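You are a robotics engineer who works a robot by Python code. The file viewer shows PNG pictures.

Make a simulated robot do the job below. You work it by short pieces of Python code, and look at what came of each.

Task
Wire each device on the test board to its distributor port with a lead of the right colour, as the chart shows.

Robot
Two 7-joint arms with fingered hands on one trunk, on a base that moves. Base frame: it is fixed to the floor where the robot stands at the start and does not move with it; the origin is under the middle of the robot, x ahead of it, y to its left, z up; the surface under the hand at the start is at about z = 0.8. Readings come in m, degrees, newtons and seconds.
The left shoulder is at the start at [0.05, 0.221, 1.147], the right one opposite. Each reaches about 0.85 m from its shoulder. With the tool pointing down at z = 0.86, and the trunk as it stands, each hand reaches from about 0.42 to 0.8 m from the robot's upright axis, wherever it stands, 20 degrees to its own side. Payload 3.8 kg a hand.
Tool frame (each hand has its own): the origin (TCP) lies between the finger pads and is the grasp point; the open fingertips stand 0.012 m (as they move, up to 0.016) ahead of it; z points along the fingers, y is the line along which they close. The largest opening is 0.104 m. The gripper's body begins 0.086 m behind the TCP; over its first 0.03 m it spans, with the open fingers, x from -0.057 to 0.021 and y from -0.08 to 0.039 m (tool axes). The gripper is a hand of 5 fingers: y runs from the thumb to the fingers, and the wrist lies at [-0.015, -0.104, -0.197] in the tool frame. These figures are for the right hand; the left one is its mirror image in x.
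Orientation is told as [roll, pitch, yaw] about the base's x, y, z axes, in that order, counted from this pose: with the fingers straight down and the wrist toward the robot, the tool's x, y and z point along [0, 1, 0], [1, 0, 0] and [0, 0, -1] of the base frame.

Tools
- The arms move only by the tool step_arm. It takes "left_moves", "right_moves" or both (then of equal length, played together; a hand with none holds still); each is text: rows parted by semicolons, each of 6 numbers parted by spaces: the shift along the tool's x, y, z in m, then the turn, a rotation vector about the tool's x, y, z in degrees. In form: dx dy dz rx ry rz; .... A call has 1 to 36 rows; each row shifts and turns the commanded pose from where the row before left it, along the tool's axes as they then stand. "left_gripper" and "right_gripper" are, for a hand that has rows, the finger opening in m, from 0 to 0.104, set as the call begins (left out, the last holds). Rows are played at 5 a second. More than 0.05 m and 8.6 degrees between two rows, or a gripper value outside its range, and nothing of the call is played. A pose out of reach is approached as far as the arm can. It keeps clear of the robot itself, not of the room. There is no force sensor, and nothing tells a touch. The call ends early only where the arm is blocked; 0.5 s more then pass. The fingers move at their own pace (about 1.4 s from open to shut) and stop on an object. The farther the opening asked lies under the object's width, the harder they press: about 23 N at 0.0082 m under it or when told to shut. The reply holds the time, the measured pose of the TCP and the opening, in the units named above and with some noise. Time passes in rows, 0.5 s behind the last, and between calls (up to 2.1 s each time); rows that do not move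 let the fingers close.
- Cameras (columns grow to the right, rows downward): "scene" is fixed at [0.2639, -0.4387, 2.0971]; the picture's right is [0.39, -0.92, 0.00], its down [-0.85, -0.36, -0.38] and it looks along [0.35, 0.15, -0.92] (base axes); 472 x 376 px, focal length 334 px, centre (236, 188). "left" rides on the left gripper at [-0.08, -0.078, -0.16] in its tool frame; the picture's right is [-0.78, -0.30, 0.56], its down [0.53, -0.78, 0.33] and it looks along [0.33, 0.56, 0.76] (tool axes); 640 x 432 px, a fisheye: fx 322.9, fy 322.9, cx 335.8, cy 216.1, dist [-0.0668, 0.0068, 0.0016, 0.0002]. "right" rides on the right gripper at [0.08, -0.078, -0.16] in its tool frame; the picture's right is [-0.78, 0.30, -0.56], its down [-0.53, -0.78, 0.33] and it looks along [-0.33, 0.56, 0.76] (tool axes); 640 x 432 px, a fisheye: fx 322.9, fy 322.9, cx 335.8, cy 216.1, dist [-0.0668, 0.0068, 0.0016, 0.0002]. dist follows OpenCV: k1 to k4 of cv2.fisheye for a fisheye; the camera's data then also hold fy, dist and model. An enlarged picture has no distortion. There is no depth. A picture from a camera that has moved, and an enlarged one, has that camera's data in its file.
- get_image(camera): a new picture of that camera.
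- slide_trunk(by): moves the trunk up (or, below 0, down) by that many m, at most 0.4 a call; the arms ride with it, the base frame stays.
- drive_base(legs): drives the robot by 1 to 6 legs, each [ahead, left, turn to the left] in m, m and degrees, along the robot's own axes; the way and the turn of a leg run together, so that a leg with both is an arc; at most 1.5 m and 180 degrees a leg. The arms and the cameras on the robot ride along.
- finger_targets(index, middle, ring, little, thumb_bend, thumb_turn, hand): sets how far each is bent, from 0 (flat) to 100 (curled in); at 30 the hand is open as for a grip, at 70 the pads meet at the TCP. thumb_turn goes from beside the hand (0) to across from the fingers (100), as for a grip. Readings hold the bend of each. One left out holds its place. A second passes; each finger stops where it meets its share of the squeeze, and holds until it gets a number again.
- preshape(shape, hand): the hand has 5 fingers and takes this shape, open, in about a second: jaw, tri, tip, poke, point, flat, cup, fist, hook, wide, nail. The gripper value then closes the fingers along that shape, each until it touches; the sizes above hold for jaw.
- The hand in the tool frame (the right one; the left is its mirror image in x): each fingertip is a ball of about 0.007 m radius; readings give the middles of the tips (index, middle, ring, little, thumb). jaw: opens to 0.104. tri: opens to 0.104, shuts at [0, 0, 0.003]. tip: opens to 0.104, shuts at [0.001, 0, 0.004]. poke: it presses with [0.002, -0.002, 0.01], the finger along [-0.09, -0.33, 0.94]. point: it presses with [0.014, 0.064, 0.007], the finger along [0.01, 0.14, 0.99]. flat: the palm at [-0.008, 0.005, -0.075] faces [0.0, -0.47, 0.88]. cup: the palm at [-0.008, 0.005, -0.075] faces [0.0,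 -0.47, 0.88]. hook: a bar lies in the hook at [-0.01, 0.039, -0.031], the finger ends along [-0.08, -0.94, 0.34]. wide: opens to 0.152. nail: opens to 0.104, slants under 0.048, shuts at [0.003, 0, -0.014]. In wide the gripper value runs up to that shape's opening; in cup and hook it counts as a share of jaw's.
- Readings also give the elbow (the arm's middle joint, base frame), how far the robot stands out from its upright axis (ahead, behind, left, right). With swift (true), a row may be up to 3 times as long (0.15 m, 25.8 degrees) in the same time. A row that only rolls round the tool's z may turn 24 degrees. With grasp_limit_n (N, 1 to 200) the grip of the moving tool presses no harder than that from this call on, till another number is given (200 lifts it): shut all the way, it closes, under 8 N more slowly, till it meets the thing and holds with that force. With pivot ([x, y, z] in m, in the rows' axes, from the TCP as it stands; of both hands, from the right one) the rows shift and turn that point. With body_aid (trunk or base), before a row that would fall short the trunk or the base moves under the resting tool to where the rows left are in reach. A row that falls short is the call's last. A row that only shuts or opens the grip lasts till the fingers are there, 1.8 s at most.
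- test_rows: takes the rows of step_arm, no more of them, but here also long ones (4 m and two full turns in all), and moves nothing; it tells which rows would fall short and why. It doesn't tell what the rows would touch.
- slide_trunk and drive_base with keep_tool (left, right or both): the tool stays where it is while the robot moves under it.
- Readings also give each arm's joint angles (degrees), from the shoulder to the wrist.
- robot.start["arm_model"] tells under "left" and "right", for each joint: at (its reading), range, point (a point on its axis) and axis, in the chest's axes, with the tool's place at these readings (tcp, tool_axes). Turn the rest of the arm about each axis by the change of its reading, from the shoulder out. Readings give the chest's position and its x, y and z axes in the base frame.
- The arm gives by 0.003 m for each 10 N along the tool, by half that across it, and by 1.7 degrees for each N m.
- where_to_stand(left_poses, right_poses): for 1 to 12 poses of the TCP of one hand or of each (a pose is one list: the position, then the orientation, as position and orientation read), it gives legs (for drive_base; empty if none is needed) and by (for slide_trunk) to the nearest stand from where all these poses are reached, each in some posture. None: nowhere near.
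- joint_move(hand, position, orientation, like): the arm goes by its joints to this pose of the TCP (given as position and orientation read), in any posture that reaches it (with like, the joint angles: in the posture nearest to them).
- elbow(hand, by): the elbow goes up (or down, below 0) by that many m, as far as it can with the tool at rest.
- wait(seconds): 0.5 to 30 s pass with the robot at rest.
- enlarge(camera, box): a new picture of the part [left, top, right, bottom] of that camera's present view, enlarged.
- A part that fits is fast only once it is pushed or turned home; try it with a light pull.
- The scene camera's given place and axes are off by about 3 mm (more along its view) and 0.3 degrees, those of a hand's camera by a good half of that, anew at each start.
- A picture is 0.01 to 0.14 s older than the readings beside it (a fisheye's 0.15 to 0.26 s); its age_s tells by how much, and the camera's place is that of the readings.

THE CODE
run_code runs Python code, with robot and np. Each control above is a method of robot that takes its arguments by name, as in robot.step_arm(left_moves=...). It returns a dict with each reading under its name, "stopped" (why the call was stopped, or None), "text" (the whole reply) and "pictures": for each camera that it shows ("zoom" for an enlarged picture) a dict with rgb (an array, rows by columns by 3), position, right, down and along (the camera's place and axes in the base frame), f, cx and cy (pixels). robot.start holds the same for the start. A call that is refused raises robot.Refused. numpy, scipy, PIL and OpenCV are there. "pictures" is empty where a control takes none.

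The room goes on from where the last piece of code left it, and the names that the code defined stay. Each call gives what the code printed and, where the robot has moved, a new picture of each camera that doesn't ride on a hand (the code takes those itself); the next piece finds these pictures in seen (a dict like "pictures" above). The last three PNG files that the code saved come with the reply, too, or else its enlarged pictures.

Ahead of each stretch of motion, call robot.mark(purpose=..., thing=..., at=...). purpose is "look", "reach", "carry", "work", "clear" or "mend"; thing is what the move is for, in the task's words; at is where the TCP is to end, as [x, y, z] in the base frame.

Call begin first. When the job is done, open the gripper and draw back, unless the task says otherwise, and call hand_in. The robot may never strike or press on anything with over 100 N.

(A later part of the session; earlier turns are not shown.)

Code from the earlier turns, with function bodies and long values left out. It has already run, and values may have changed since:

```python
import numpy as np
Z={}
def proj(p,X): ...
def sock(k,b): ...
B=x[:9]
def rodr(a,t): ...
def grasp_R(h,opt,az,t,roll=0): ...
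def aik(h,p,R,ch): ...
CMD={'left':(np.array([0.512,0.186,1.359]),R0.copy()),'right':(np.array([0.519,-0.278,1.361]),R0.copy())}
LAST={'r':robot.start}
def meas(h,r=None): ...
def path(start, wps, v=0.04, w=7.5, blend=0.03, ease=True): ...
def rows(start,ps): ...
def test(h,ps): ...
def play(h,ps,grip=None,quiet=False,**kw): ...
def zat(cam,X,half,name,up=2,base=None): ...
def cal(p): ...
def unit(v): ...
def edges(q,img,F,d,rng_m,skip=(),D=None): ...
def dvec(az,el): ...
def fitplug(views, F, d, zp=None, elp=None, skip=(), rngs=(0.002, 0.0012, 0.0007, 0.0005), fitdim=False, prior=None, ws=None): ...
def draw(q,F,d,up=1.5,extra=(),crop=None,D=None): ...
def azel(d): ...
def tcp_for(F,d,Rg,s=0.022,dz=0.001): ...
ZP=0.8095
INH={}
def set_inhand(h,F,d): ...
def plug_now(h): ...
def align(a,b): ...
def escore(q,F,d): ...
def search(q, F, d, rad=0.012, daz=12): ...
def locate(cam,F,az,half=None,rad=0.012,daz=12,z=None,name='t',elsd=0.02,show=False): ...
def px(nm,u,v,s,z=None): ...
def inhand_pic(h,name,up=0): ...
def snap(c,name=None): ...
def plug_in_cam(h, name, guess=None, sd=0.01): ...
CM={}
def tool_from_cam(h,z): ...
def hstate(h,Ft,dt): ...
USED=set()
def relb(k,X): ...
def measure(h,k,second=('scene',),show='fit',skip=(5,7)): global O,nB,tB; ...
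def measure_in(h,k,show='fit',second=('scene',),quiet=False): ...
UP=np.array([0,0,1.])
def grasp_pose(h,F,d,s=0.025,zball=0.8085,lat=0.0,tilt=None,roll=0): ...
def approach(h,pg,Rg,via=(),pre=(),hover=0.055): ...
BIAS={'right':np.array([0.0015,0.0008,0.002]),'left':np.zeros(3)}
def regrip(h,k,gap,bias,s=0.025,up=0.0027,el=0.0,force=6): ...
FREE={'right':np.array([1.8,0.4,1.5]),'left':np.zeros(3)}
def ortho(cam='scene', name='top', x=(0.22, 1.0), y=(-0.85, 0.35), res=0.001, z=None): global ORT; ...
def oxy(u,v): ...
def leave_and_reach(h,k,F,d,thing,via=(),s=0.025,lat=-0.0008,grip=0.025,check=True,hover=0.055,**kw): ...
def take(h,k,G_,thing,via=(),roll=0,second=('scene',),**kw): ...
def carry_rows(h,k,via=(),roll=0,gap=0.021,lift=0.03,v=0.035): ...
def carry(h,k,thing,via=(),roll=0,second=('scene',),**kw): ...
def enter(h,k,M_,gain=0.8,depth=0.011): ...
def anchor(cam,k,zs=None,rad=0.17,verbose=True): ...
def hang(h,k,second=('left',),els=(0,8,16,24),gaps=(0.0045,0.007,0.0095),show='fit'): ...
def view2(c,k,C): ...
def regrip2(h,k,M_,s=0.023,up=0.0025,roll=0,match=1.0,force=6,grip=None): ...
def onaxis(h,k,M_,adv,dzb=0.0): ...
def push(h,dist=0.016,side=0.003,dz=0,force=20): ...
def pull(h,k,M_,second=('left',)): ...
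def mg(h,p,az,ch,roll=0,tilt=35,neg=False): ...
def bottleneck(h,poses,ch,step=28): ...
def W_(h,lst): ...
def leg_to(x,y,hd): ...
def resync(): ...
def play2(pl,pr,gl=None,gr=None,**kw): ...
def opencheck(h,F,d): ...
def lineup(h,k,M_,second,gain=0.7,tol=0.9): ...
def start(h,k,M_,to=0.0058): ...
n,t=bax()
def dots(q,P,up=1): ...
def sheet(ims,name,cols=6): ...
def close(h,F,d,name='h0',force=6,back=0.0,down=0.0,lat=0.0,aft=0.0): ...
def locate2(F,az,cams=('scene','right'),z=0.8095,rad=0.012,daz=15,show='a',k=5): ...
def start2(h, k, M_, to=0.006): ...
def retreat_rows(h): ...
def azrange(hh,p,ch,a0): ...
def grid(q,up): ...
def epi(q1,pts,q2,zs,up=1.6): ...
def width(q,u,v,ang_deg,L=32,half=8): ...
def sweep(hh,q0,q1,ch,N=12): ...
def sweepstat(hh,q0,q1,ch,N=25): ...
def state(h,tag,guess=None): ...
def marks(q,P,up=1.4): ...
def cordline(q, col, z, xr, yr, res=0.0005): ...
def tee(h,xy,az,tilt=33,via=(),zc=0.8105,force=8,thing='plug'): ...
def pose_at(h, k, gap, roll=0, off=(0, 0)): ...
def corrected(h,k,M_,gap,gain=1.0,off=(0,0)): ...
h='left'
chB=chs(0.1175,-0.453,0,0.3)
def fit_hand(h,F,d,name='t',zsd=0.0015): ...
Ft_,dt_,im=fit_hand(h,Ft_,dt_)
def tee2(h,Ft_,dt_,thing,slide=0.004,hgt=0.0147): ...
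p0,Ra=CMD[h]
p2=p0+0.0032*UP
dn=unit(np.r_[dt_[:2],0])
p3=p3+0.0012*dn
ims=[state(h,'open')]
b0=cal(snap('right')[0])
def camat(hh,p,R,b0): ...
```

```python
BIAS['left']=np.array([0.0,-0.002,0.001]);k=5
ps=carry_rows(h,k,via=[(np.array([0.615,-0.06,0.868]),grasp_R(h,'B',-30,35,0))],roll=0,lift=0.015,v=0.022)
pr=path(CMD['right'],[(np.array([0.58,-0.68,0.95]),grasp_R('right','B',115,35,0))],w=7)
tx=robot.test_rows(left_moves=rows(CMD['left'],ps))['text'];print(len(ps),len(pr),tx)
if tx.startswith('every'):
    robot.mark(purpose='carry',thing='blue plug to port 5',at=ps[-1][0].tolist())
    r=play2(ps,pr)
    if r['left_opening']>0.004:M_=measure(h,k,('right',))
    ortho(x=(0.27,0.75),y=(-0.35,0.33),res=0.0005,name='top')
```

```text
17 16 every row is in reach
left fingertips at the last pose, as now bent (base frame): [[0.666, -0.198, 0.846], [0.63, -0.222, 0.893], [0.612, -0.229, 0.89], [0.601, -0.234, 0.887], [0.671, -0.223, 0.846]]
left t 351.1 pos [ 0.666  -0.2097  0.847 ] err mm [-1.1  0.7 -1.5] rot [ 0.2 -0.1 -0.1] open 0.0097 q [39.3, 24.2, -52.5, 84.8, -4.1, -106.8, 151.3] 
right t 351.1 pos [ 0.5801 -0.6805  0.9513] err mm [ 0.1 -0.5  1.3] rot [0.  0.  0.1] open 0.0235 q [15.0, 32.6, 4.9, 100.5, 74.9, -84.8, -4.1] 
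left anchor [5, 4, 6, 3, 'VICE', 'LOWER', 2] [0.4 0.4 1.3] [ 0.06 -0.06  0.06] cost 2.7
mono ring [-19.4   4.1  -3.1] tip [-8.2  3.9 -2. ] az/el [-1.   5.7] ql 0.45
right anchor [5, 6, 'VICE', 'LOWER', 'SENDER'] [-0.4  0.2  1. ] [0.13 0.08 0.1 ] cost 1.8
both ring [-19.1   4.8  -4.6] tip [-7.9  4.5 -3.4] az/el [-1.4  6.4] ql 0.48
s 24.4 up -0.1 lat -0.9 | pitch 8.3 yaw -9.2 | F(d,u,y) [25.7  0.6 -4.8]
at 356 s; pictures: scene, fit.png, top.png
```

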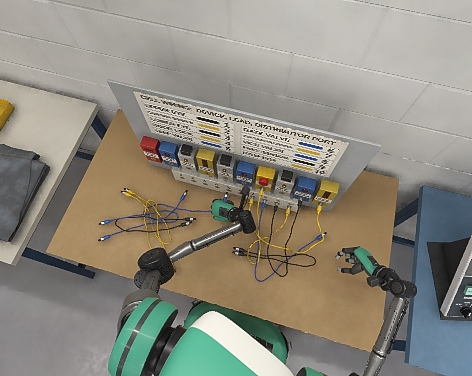

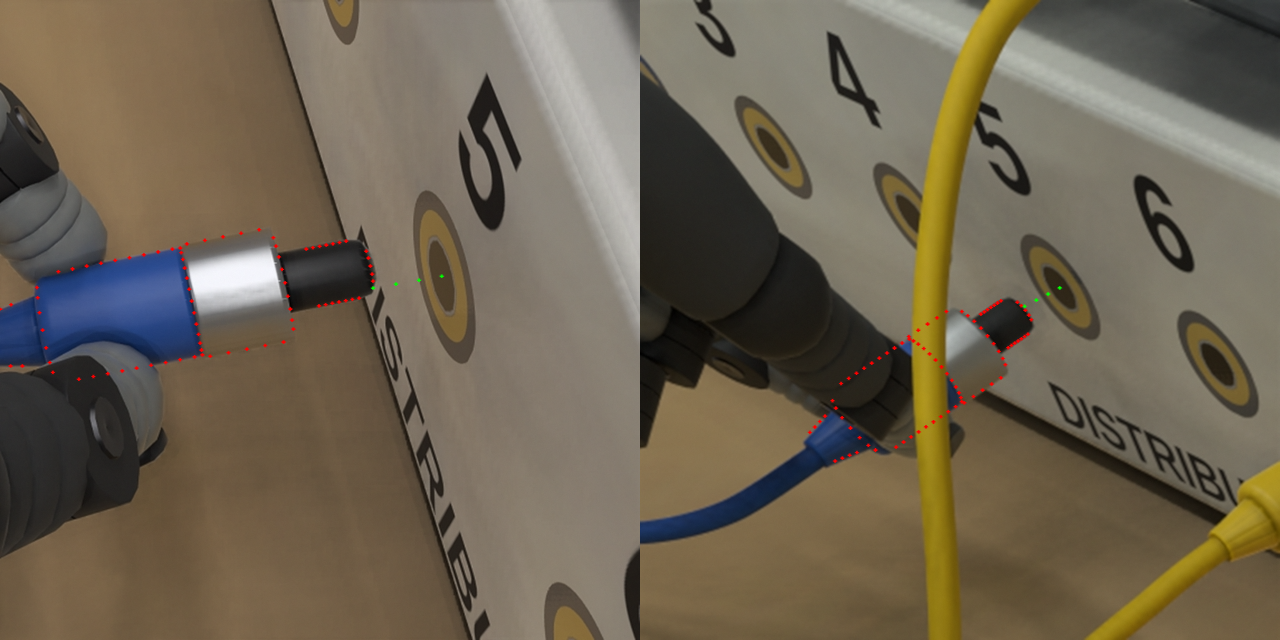

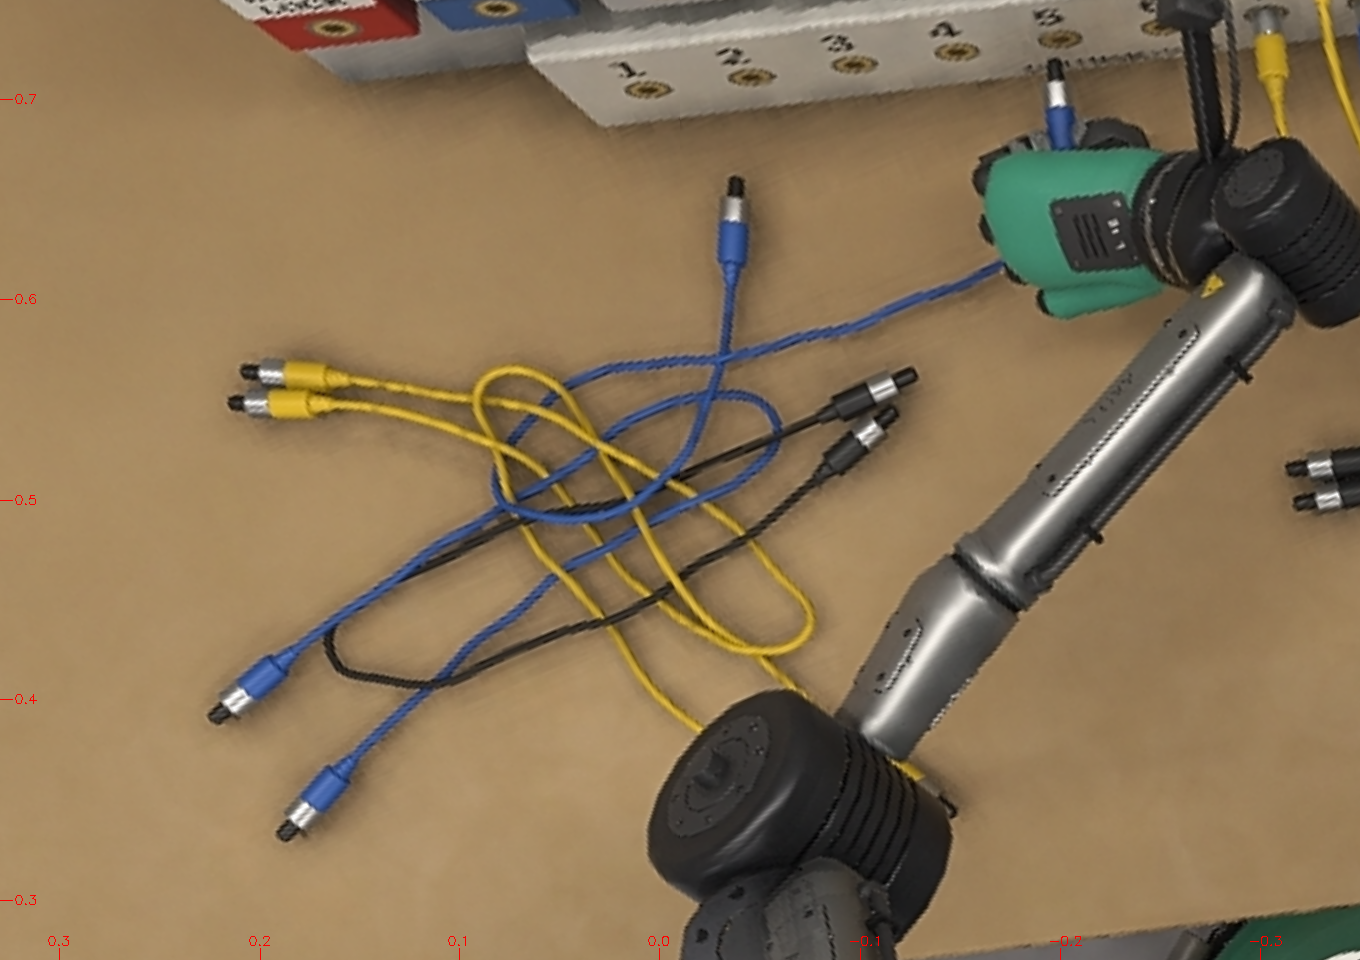

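```python
Ft_,dt_,ql,im,q=locate('scene',np.array([0.650,-0.038]),0,z=ZP)
o=plug_in_cam(h,'h0');INH[h]=o[:2];print(hstate(h,*o[:2]),'ql %.2f'%o[2])
def tee_over(h,Ft_,dt_,thing,via=(),hgt=0.0147,purpose='work'):
    p0,Ra=CMD[h];dn=unit(np.r_[dt_[:2],0]);Ft,dt=INH[h];sg=1 if h=='right' else -1
    Rg=grasp_R(h,'B',np.degrees(np.arctan2(dn[1],dn[0])),34,0);dc=Rg@dt;Rg=rodr([0,0,1],np.arctan2(dn[1],dn[0])-np.arctan2(dc[1],dc[0]))@Rg
    s_=(Ft-[0,0,0.0035])@dt;Gt=Ft-s_*dt;p=Ft_-s_*dn+hgt*UP-Rg@Gt
    ps=path(CMD[h],list(via)+[(p+0.012*UP,Rg)],v=0.025,w=6,blend=0.015)
    robot.mark(purpose=purpose,thing=thing+', rested on another plug to grip it deeper',at=p.tolist())
    play(h,ps+[ps[-1]],quiet=True);return p,Rg
p0,Ra=CMD[h]
if o[2]>0.35 and LAST['r']['left_opening']>0.004:
    pt_,Rg=tee_over(h,Ft_+[0,0,0.0005],dt_,'blue plug',via=[(p0-0.035*n+0.02*t,Ra)],purpose='mend')
    ims=[state(h,'over')];Ft_,dt_,im=fit_hand(h,Ft_,dt_);sheet(ims+[im],'g')
```

```text
scene F [ 0.6485 -0.0423  0.8095] [-5.3  0.4] ql 0.86
s 24.7 up 1.3 lat -1.7 | pitch 7.0 yaw -7.1 | F(d,u,y) [25.9  1.4 -4.7] ql 0.49
over s 24.9 up 0.1 lat -1.7 | pitch 2.5 yaw -0.1 | F(d,u,y) [26.9 -1.7 -1.8] ql 0.57 z 0.8386 cmd 0.8384 [-0.0007  0.0119  0.0037] [-0.0007 -0.0132  0.0031]
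fit [ 0.645  -0.0513  0.8104] [-9.1 -1.4] ql 0.19
at 362 s; pictures: scene, g.png
```

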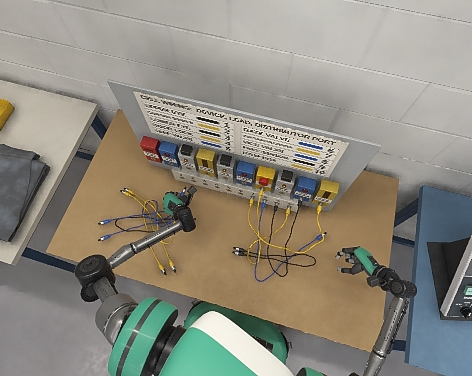

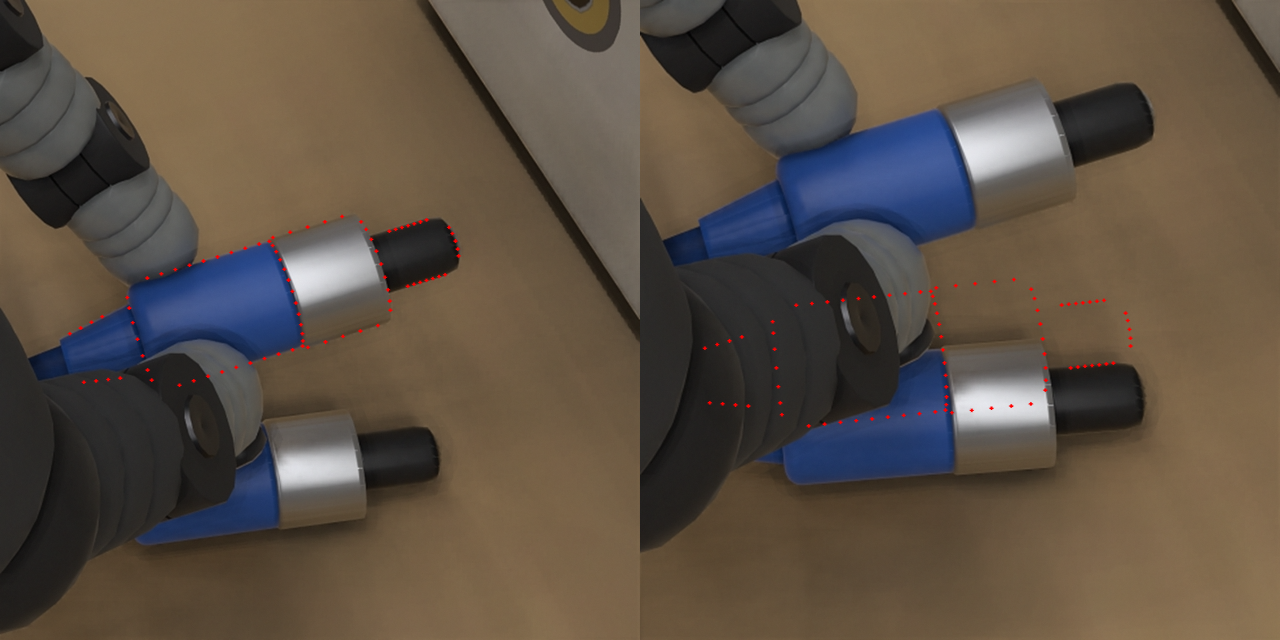

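```python
q=cal(Z['t']);F1,d1=search(q,np.array([0.644,-0.059,0.8104]),dvec(np.radians(-14),0),0.008,9);Ft_,dt_,ql=fitplug([q],F1,d1,zp=(0.8104,0.001),elp=(0,0.02),skip=(5,6,7));print(Ft_,azel(dt_),ql);im0=draw(q,Ft_,dt_,1)
def tee_slide(h,Ft_,dt_,zc=0.8207,fwd=0.0,force=6,lift=0.014):
    p0,Ra=CMD[h];dn=unit(np.r_[dt_[:2],0]);Ft,dt=INH[h];dc=Ra@dt;pc,_=tool_from_cam(h,Z['h0']);bias=np.clip(pc-p0,-0.002,0.002)*[0.6,0.6,0]
    Rg=rodr([0,0,1],np.arctan2(dn[1],dn[0])-np.arctan2(dc[1],dc[0]))@Ra;s_=(Ft-[0,0,0.0035])@dt;Gt=Ft-s_*dt;p=Ft_-s_*dn+0.0147*UP-Rg@Gt-bias;top=max(p[2]+0.009,min(p0[2],p[2]+0.012))
    ps=path(CMD[h],([(np.r_[p0[:2],top],Ra)] if p0[2]<top-0.002 else [])+[(np.r_[p[:2],top],Rg)],v=0.02,w=6,blend=0.01)+[(p+0.004*UP,Rg),(p,Rg)]
    play(h,ps,quiet=True);p2=np.r_[p[:2],zc]+fwd*dn
    play(h,[(0.5*(p+p2),Rg),(p2,Rg),(p2,Rg)],grip=0.0,grasp_limit_n=1.0,quiet=True);print('z',LAST['r'][h+'_position'][2])
    play(h,[(p2+a*UP,Rg) for a in(0.001,0.001,0.003,0.008,lift,lift)],grip=0.0,grasp_limit_n=force,quiet=True)
    return state(h,'lifted')
if ql>0.4:im=tee_slide(h,Ft_,dt_,fwd=0.002);sheet([im0,im],'g')
else:sheet([im0],'g')
```

```text
[ 0.6437 -0.0589  0.8102] [-10.6  -1.7] 0.5952380952380952
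z 0.8221
lifted s 24.8 up 5.1 lat -1.5 | pitch 1.2 yaw -0.6 | F(d,u,y) [26.7  2.8 -1.7] ql 0.61 z 0.8352 cmd 0.8347 [-0.0004  0.0112  0.0045] [-0.0004 -0.0129  0.0037]
at 367 s; pictures: scene, g.png
```

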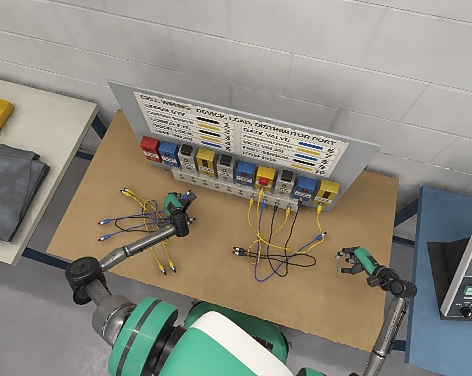

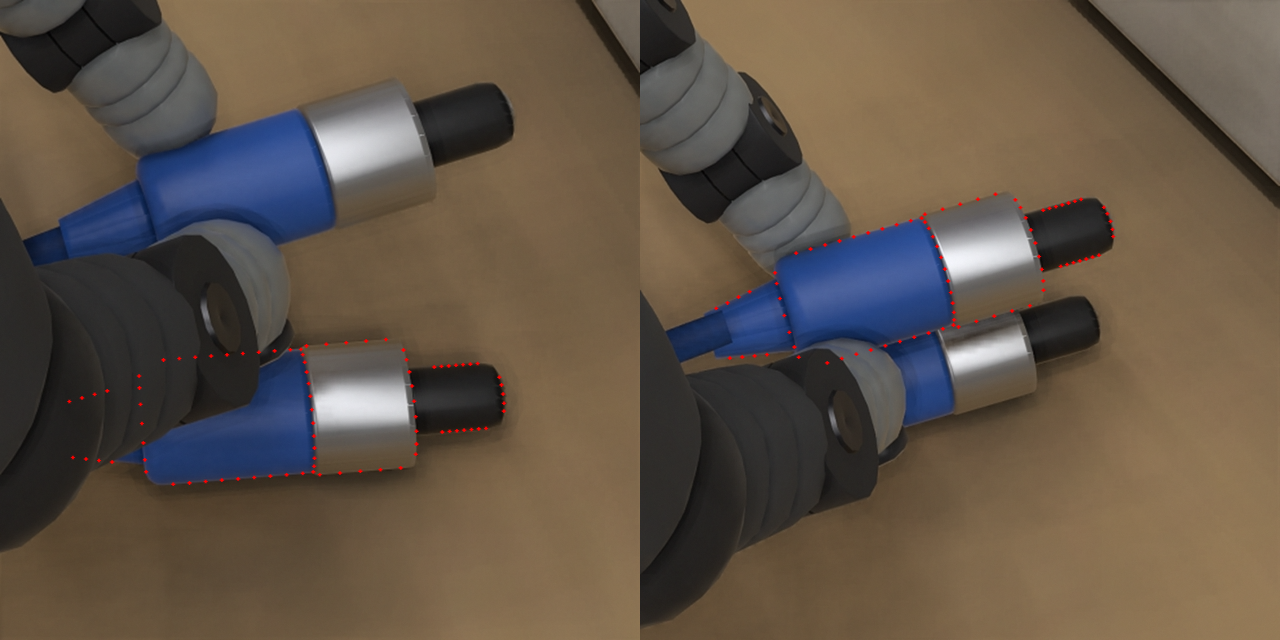

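```python
INH[h]=(INH[h][0]-0.0014*unit(CM[h][0]-INH[h][0]),INH[h][1]);BIAS['left']=np.array([0.0005,0.001,0.0])
M_=carry(h,5,'blue plug',via=[],roll=0,second=('right',),lift=0.012,v=0.025)
if M_ is not None:
    M_=lineup(h,5,M_,('right',),gain=0.8);fr=relb(5,M_[2][0])-relb(5,CMD[h][0]);print('tool-cmd',fr);FREE[h]=fr
```

```text
11 every row is in reach
left t 368.9 pos [ 0.6636 -0.2138  0.8512] err mm [-1.8  0.5 -0. ] rot [ 0.2  0.1 -0.1] open 0.0097 q [37.8, 27.9, -53.8, 90.3, -4.5, -103.4, 147.8] 
left anchor [5, 4, 6, 3, 'VICE', 'LOWER', 2] [ 0.9 -0.8  0.9] [ 0.07 -0.03  0.06] cost 6.5
mono ring [-21.   -2.5   4. ] tip [-9.8 -3.3  4.1] az/el [-4.4  0.6] ql 0.60
right anchor [5, 6, 3, 'VICE', 'LOWER', 'SENDER', 2] [-0.2  1.1  1.8] [0.03 0.12 0.09] cost 1.0
both ring [-20.8  -2.2   3.3] tip [-9.5 -3.   3.6] az/el [-4.4  1.7] ql 0.48
s 24.8 up 5.2 lat -1.4 | pitch 3.0 yaw -4.9 | F(d,u,y) [26.3  3.7 -3.5]
left anchor [4, 6, 3, 'VICE', 'LOWER', 2] [ 1.3 -0.1  1. ] [-0.   -0.14  0.11] cost 0.7
mono ring [-13.2   2.    0.1] tip [-1.9  2.4  0.1] az/el [ 1.8 -0. ] ql 0.54
right anchor [6, 3, 'VICE', 'LOWER'] [-0.2  0.9  1.4] [0.07 0.13 0.09] cost 0.1
both ring [-12.7   2.9  -1.5] tip [-1.4  3.1 -1.3] az/el [1.1 1.3] ql 0.45
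s 25.1 up 4.1 lat -0.4 | pitch 3.2 yaw -2.8 | F(d,u,y) [26.8  2.7 -1.6]
left anchor [4, 6, 3, 'VICE', 'LOWER', 2] [1.6 0.8 1.1] [ 0.04 -0.05 -0.02] cost 0.3
mono ring [-14.   -0.9   0.3] tip [-2.7 -0.5  0.3] az/el [1.7 0.1] ql 0.54
right anchor [6, 3, 'VICE', 'LOWER'] [-0.   1.1  1.3] [0.07 0.11 0.11] cost 0.1
both ring [-13.5   0.2  -1.9] tip [-2.2  0.3 -1.7] az/el [0.8 0.9] ql 0.45
s 25.3 up 3.6 lat 0.1 | pitch 2.9 yaw -3.1 | F(d,u,y) [27.1  2.  -1.3]
left anchor [4, 6, 3, 'VICE', 'LOWER', 2] [ 0.9 -0.1  0.2] [ 0.11 -0.06  0.01] cost 0.4
mono ring [-13.9  -1.    2.1] tip [-2.6 -0.8  2.1] az/el [1.5 0.1] ql 0.56
right anchor [6, 3, 'VICE', 'LOWER', 'SENDER'] [-0.4  0.5  1.2] [0.1  0.1  0.09] cost 0.9
both ring [-13.5  -0.4   0.8] tip [-2.2 -0.2  1. ] az/el [0.9 0.8] ql 0.49
s 25.1 up 4.7 lat -0.6 | pitch 2.7 yaw -3.1 | F(d,u,y) [26.8  3.  -1.9]
tool-cmd [ 2.6381  2.4287 -0.1525]
at 385 s; pictures: scene, fit.png
```

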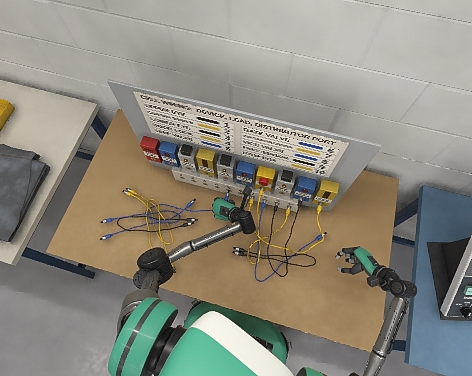

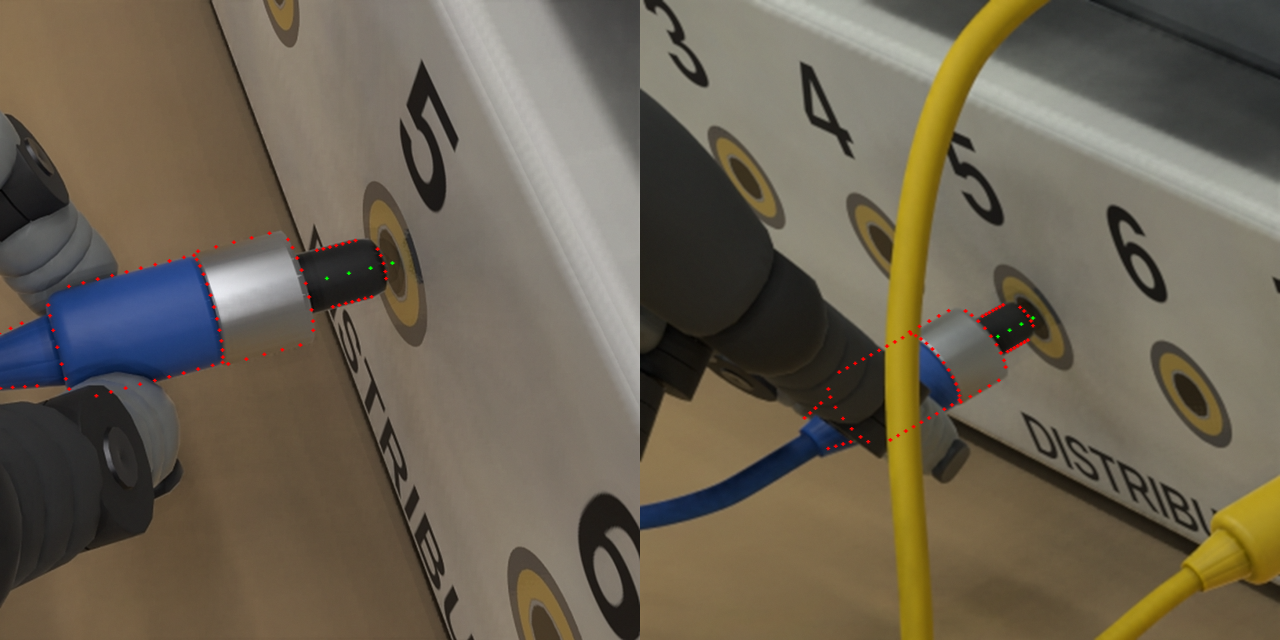

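```python
k=5;start2(h,k,M_);M_=hang(h,k,('right',),els=(0,),gaps=(0.0045,0.007,0.0095))
```

```text
ring [-8.3  0.1 -0.4] az/el [-0.   0.7] ql 0.53 s 24.0 up 4.0 lat -0.3 | pitch 2.7 yaw -4.0 | F(d,u,y) [25.7  2.3 -2. ] | tool-cmd [ 1.3  2.2 -0.1]
at 390 s; pictures: scene, fit.png
```

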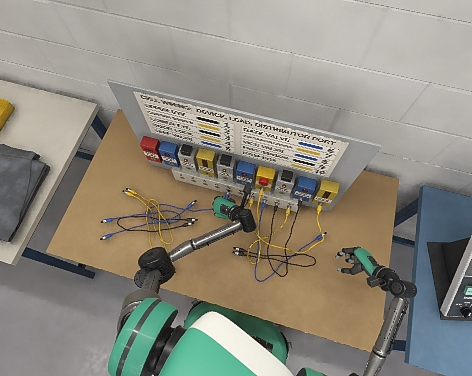

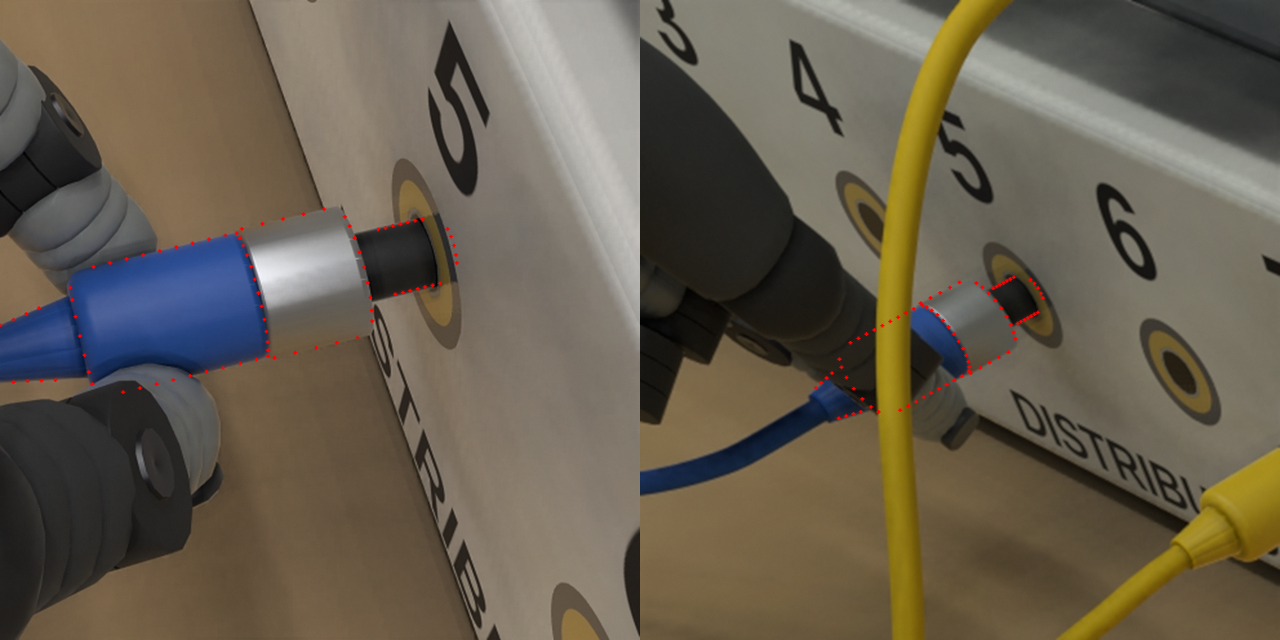

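```python
r=push(h,0.0165,0.0045,0.0003,18)
M_=hang(h,k,('right',),els=(0,),gaps=(0,0.002,0.0045))
if relb(k,M_[0])[0]>-0.8:M2=pull(h,k,M_,('right',));print(USED)
```

```text
left t 393.5 pos [ 0.6871 -0.2149  0.8511] err mm [-8.5  2.2  0.2] rot [0.1 0.5 0.2] open 0.009 q [41.7, 22.2, -52.5, 80.1, -4.6, -102.9, 147.3] 
ring [ 0.2  0.1 -0.5] az/el [ 1.6 -2. ] ql 0.34 s 21.8 up 4.5 lat 1.1 | pitch 0.4 yaw -2.6 | F(d,u,y) [23.8  1.8  0.1] | tool-cmd [-4.5  4.7  0. ]
left t 396.0 pos [ 0.6832 -0.215   0.8496] err mm [-0.5  1.2 -1.4] rot [-0.1 -0.1 -0.3] open 0.0096 q [40.5, 23.2, -52.2, 82.5, -5.0, -103.2, 147.6] 
ring [ 0.   0.3 -0.4] az/el [ 2.8 -2.8] ql 0.37 s 24.9 up 4.9 lat -0.2 | pitch -0.8 yaw -1.2 | F(d,u,y) [27.   1.7 -0.7] | tool-cmd [ 3.7  3.3 -0. ]
HOLDS
{5, 7, 8, 9, 10, 'STOP', 'PART', 'RECV'}
at 397 s; pictures: scene, fit.png, a.png
```

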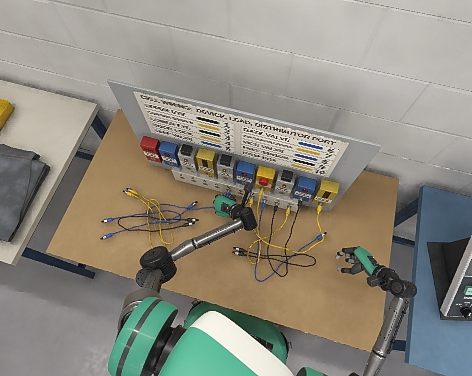

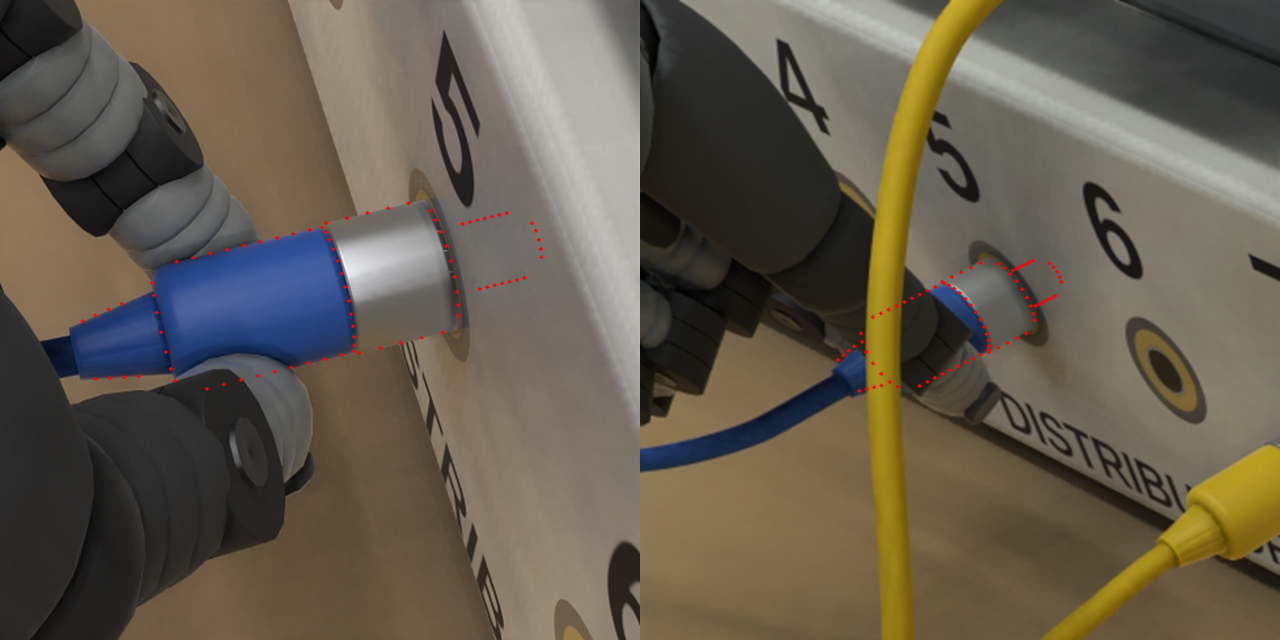

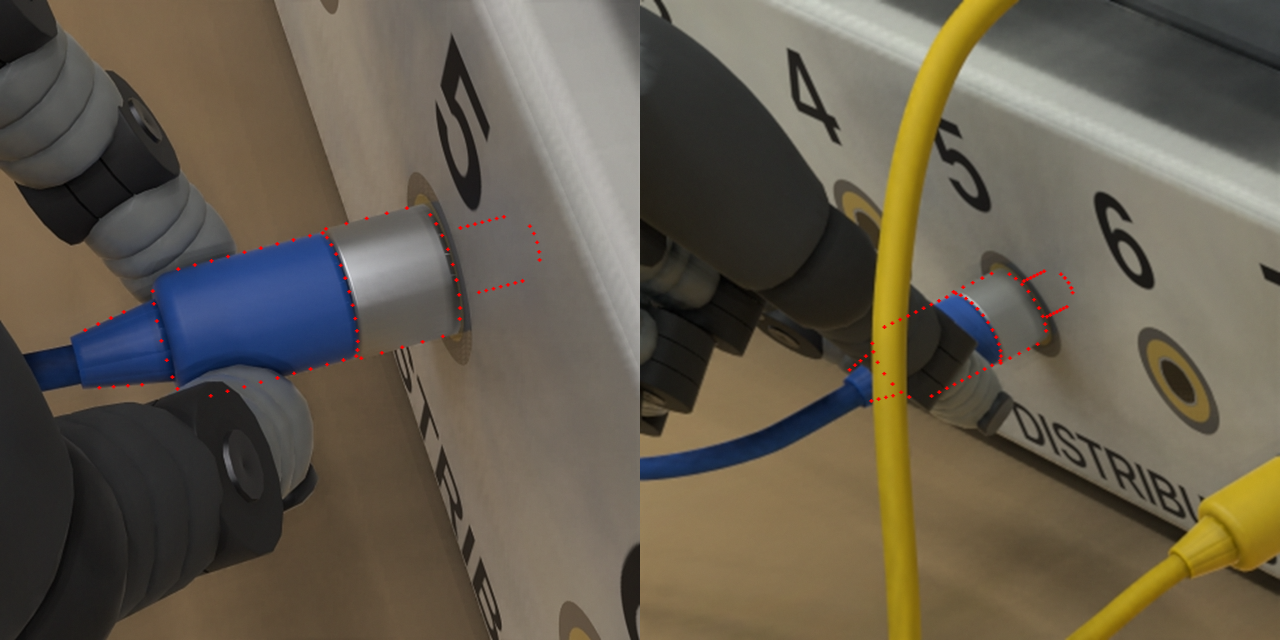

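```python
ortho(x=(0.27,0.75),y=(-0.35,0.33),res=0.0005,name='top')
z=zat('scene',np.array([0.54,0.02,0.81]),22,'s1',2.4)
```

```text
at 397 s; pictures: top.png, s1.png
```

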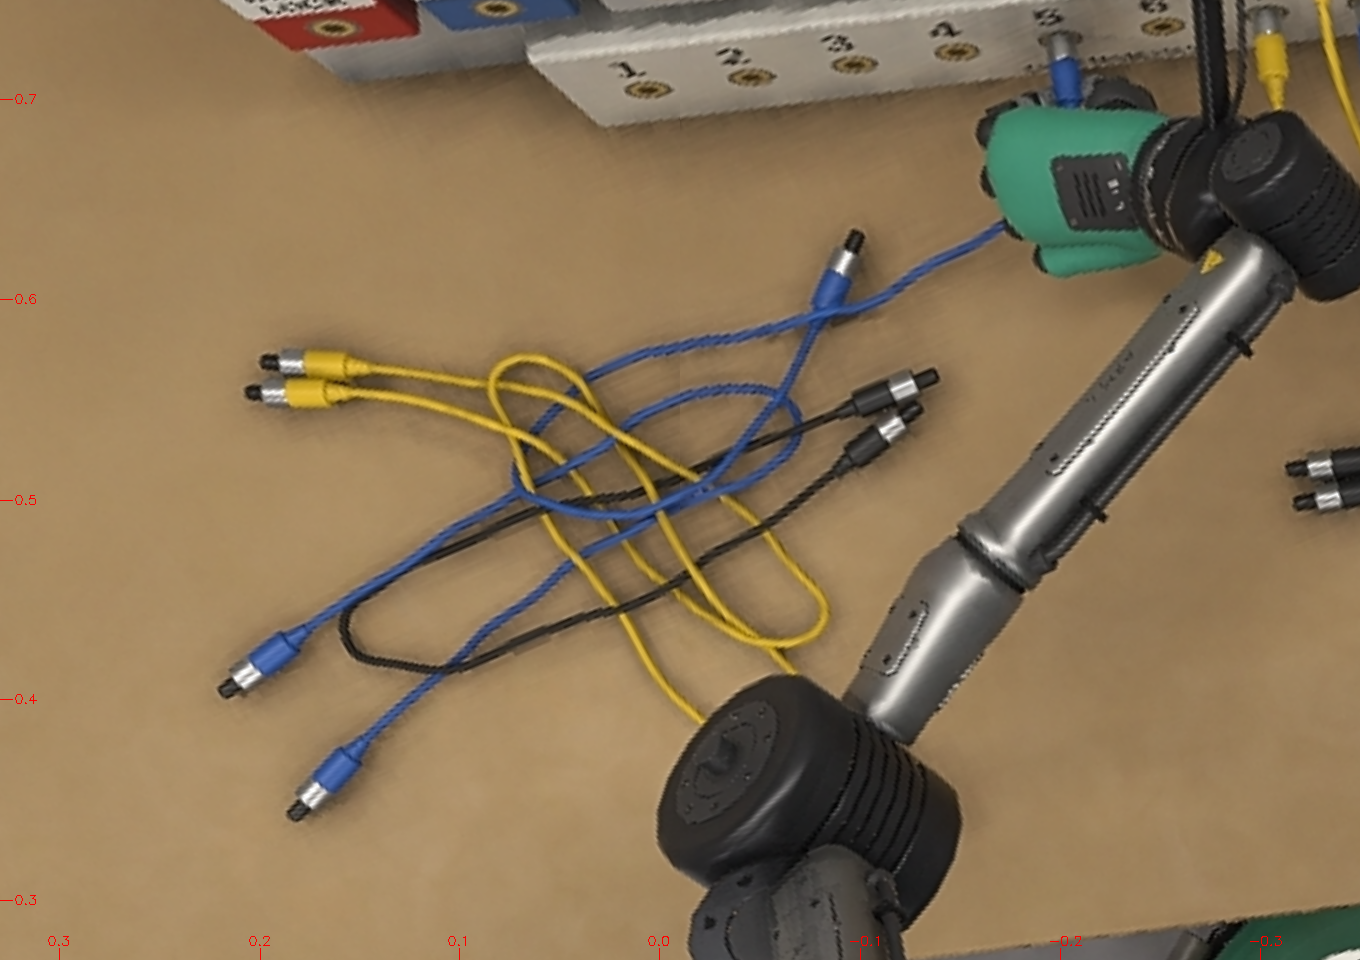

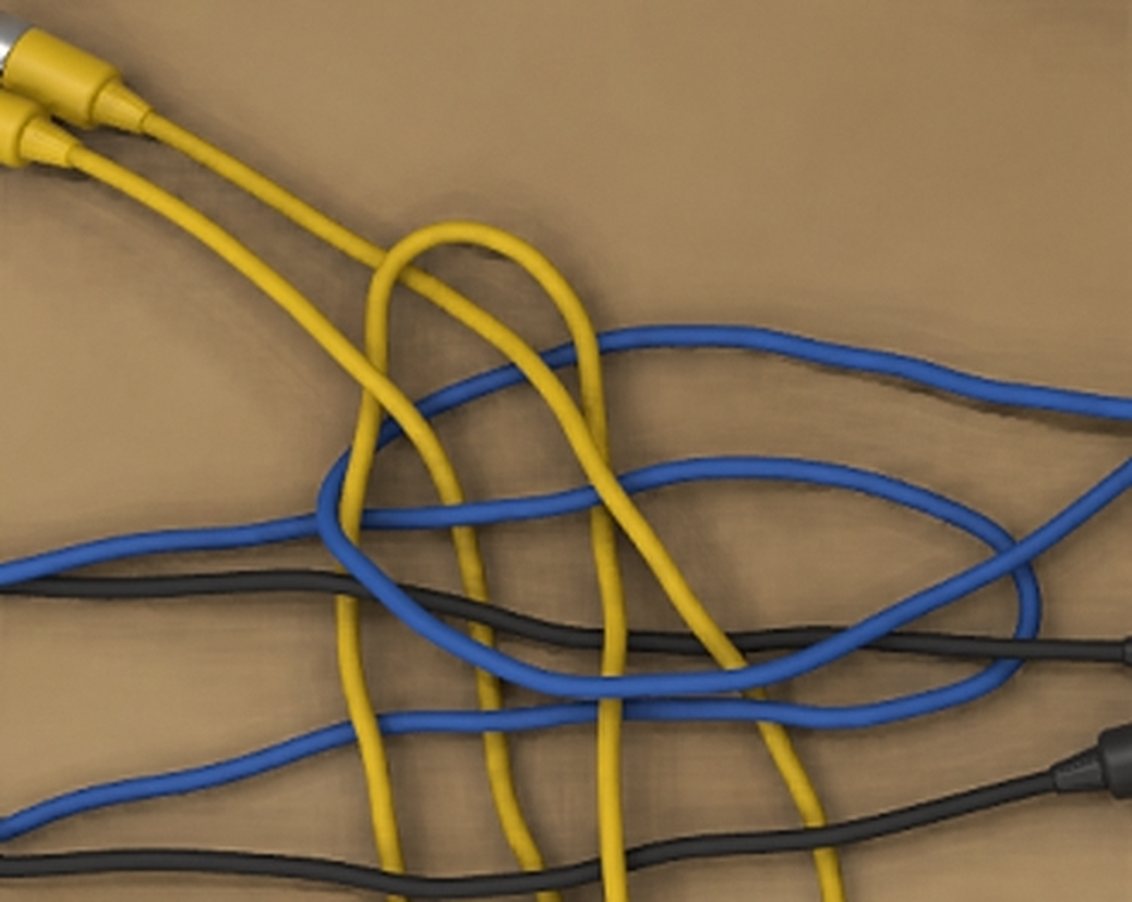

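```python
F,d,ql,im,q=locate('scene',np.array([0.622,-0.095]),-22,z=ZP,show='a');dc=dvec(np.arctan2(d[1],d[0]),0)
RET=[0.03,0.04,0.0,5];pre,wp=retreat_rows(h);pre=[(p+0.002*n,R) for p,R in pre]
pg0,Rg=grasp_pose(h,np.r_[F[:2],ZP],dc,s=0.062,zball=0.8125,tilt=30)
ps=pre+path(pre[-1],[wp,(pg0+0.035*UP,Rg)],v=0.035,blend=0.02);tx=test(h,ps)['text'];print(len(ps),tx.split('\n')[0])
if tx.startswith('every'):
    robot.mark(purpose='clear',thing='plug in port 5',at=wp[0].tolist());play(h,ps[:2],grip=0.021,grasp_limit_n=20,quiet=True)
    robot.mark(purpose='reach',thing='other plug of the blue lead in port 5',at=pg0.tolist());play(h,ps[2:]+[ps[-1]])
    q=cal(zat(h,F-0.04*dc,85,'l1',0));fr_=np.array(LAST['r']['left_fingertips'])[[0,4]]
    sheet([marks(q,[pg0+Rg@f_ for f_ in fr_],1.6)],'g');z=zat('right',F-0.04*dc,22,'r1',1.3)
```

```text
scene F [ 0.6227 -0.0952  0.8095] [-24.   -0.6] ql 0.86
10 every row is in reach
left t 399.6 pos [ 0.5625 -0.0708  0.8502] err mm [-2.  -1.5 -0.3] rot [ 0.3  0.1 -0.2] open 0.0223 q [13.5, 78.8, -45.9, 119.1, 9.0, -61.8, 140.8]
at 400 s; pictures: scene, a.png, g.png, r1.png
```

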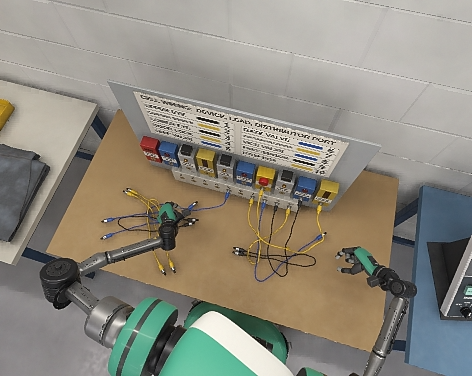

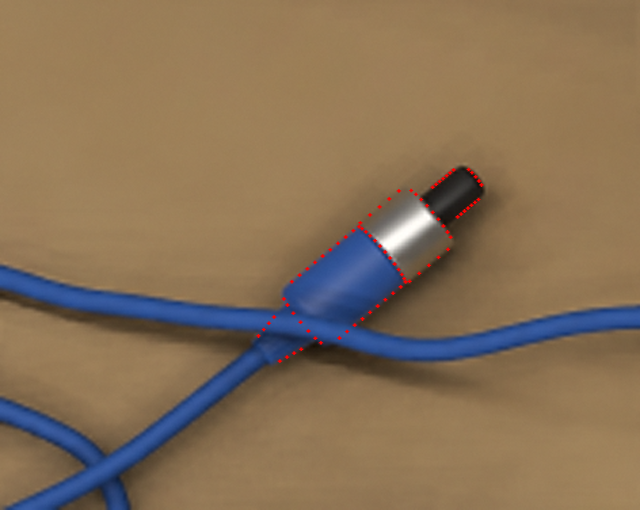

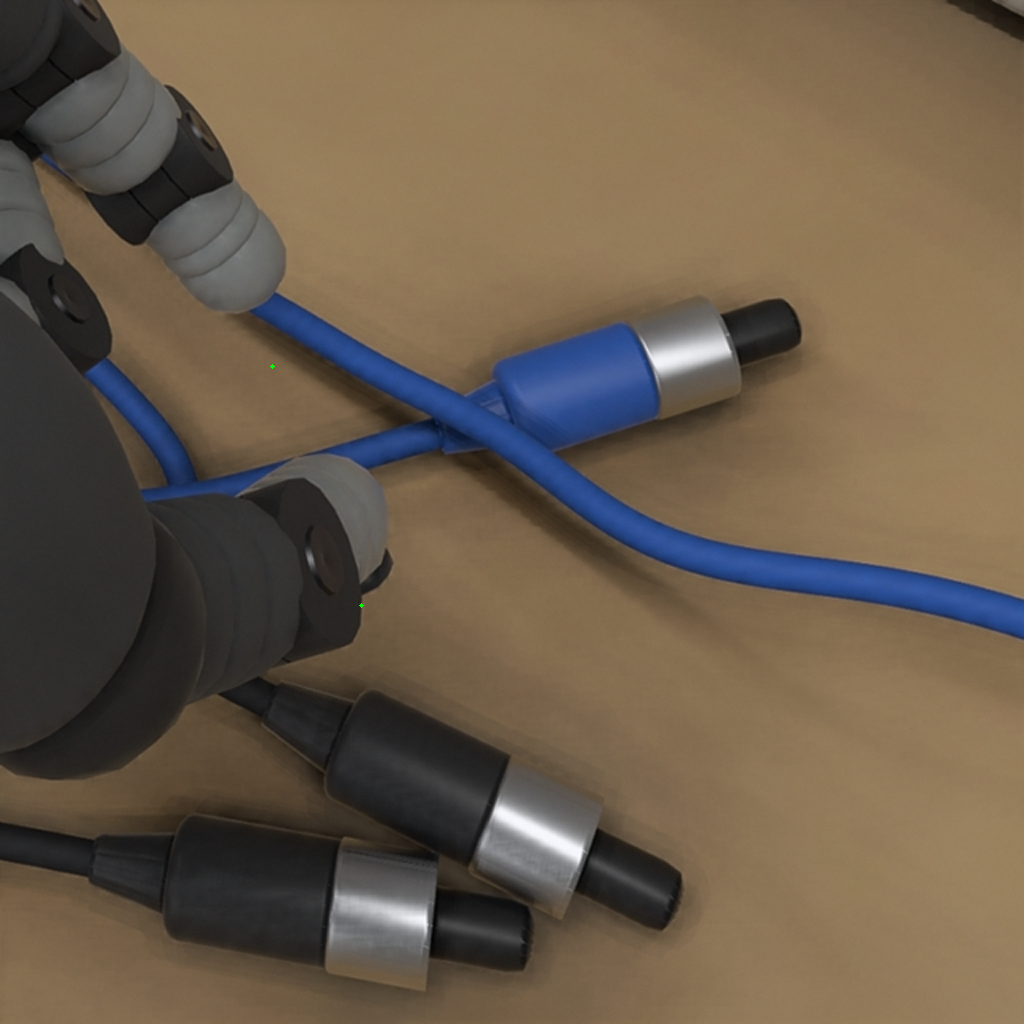

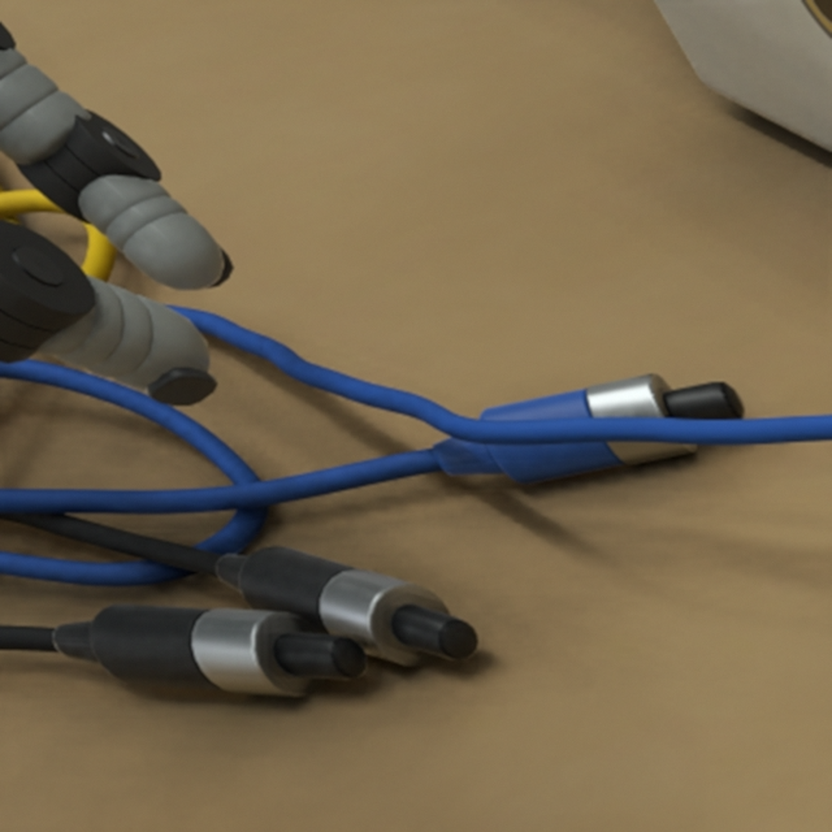

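```python
pg1=pg0-0.003*dc-0.0015*UP;pg,Rg2=grasp_pose(h,np.r_[F[:2]+[0.0005,0.001],ZP],dc,s=0.0225,zball=0.8062,tilt=31)
ps=[(pg1+0.018*UP,Rg),(pg1+0.005*UP,Rg),(pg1,Rg)]+[(pg1+(pg+0.004*UP-pg1)*a,Rg) for a in(0.15,0.4,0.65,0.88,1.0)]+[(pg,Rg)]*3
robot.mark(purpose='reach',thing='other plug of the blue lead in port 5',at=pg.tolist())
r=play(h,ps);G_=opencheck(h,np.r_[F[:2],0.8105],dc);z=zat('right',F-0.02*dc,22,'r1',1.3)
```

```text
left t 401.9 pos [ 0.5999 -0.0835  0.8118] err mm [-1.1  0.8  2.6] rot [ 0.3  0.1 -0.1] open 0.0222 q [19.0, 66.4, -49.0, 107.7, 6.0, -61.3, 135.2] 
open: s 21.6 up 2.5 lat -4.9 | pitch 3.1 yaw 2.4 | F(d,u,y) [23.7  0.8 -4. ] ql 0.75
at 402 s; pictures: scene, g.png, r1.png
```

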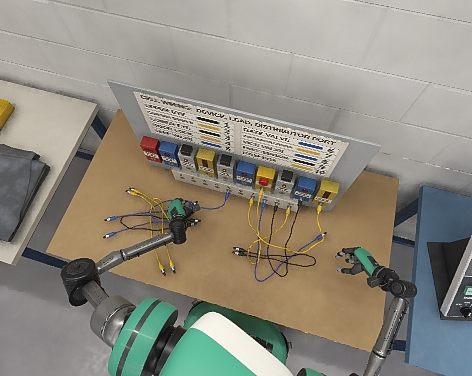

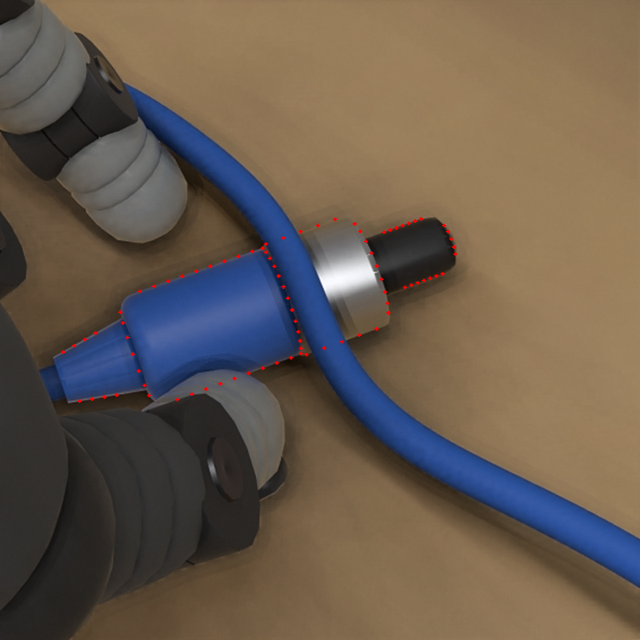

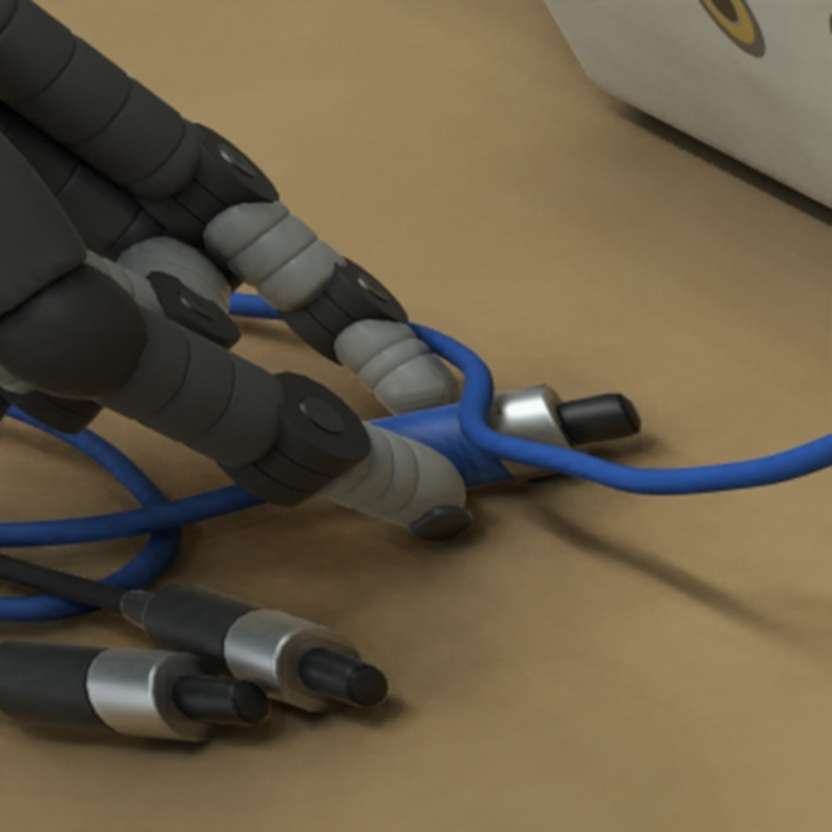

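```python
import inspect
ortho(x=(0.28,0.80),y=(-0.42,0.38),res=0.0006,name='top')
q,_=snap('left','l')
q,_=snap('scene','s')
```

```text
at 402 s; pictures: top.png, l.png, s.png
```

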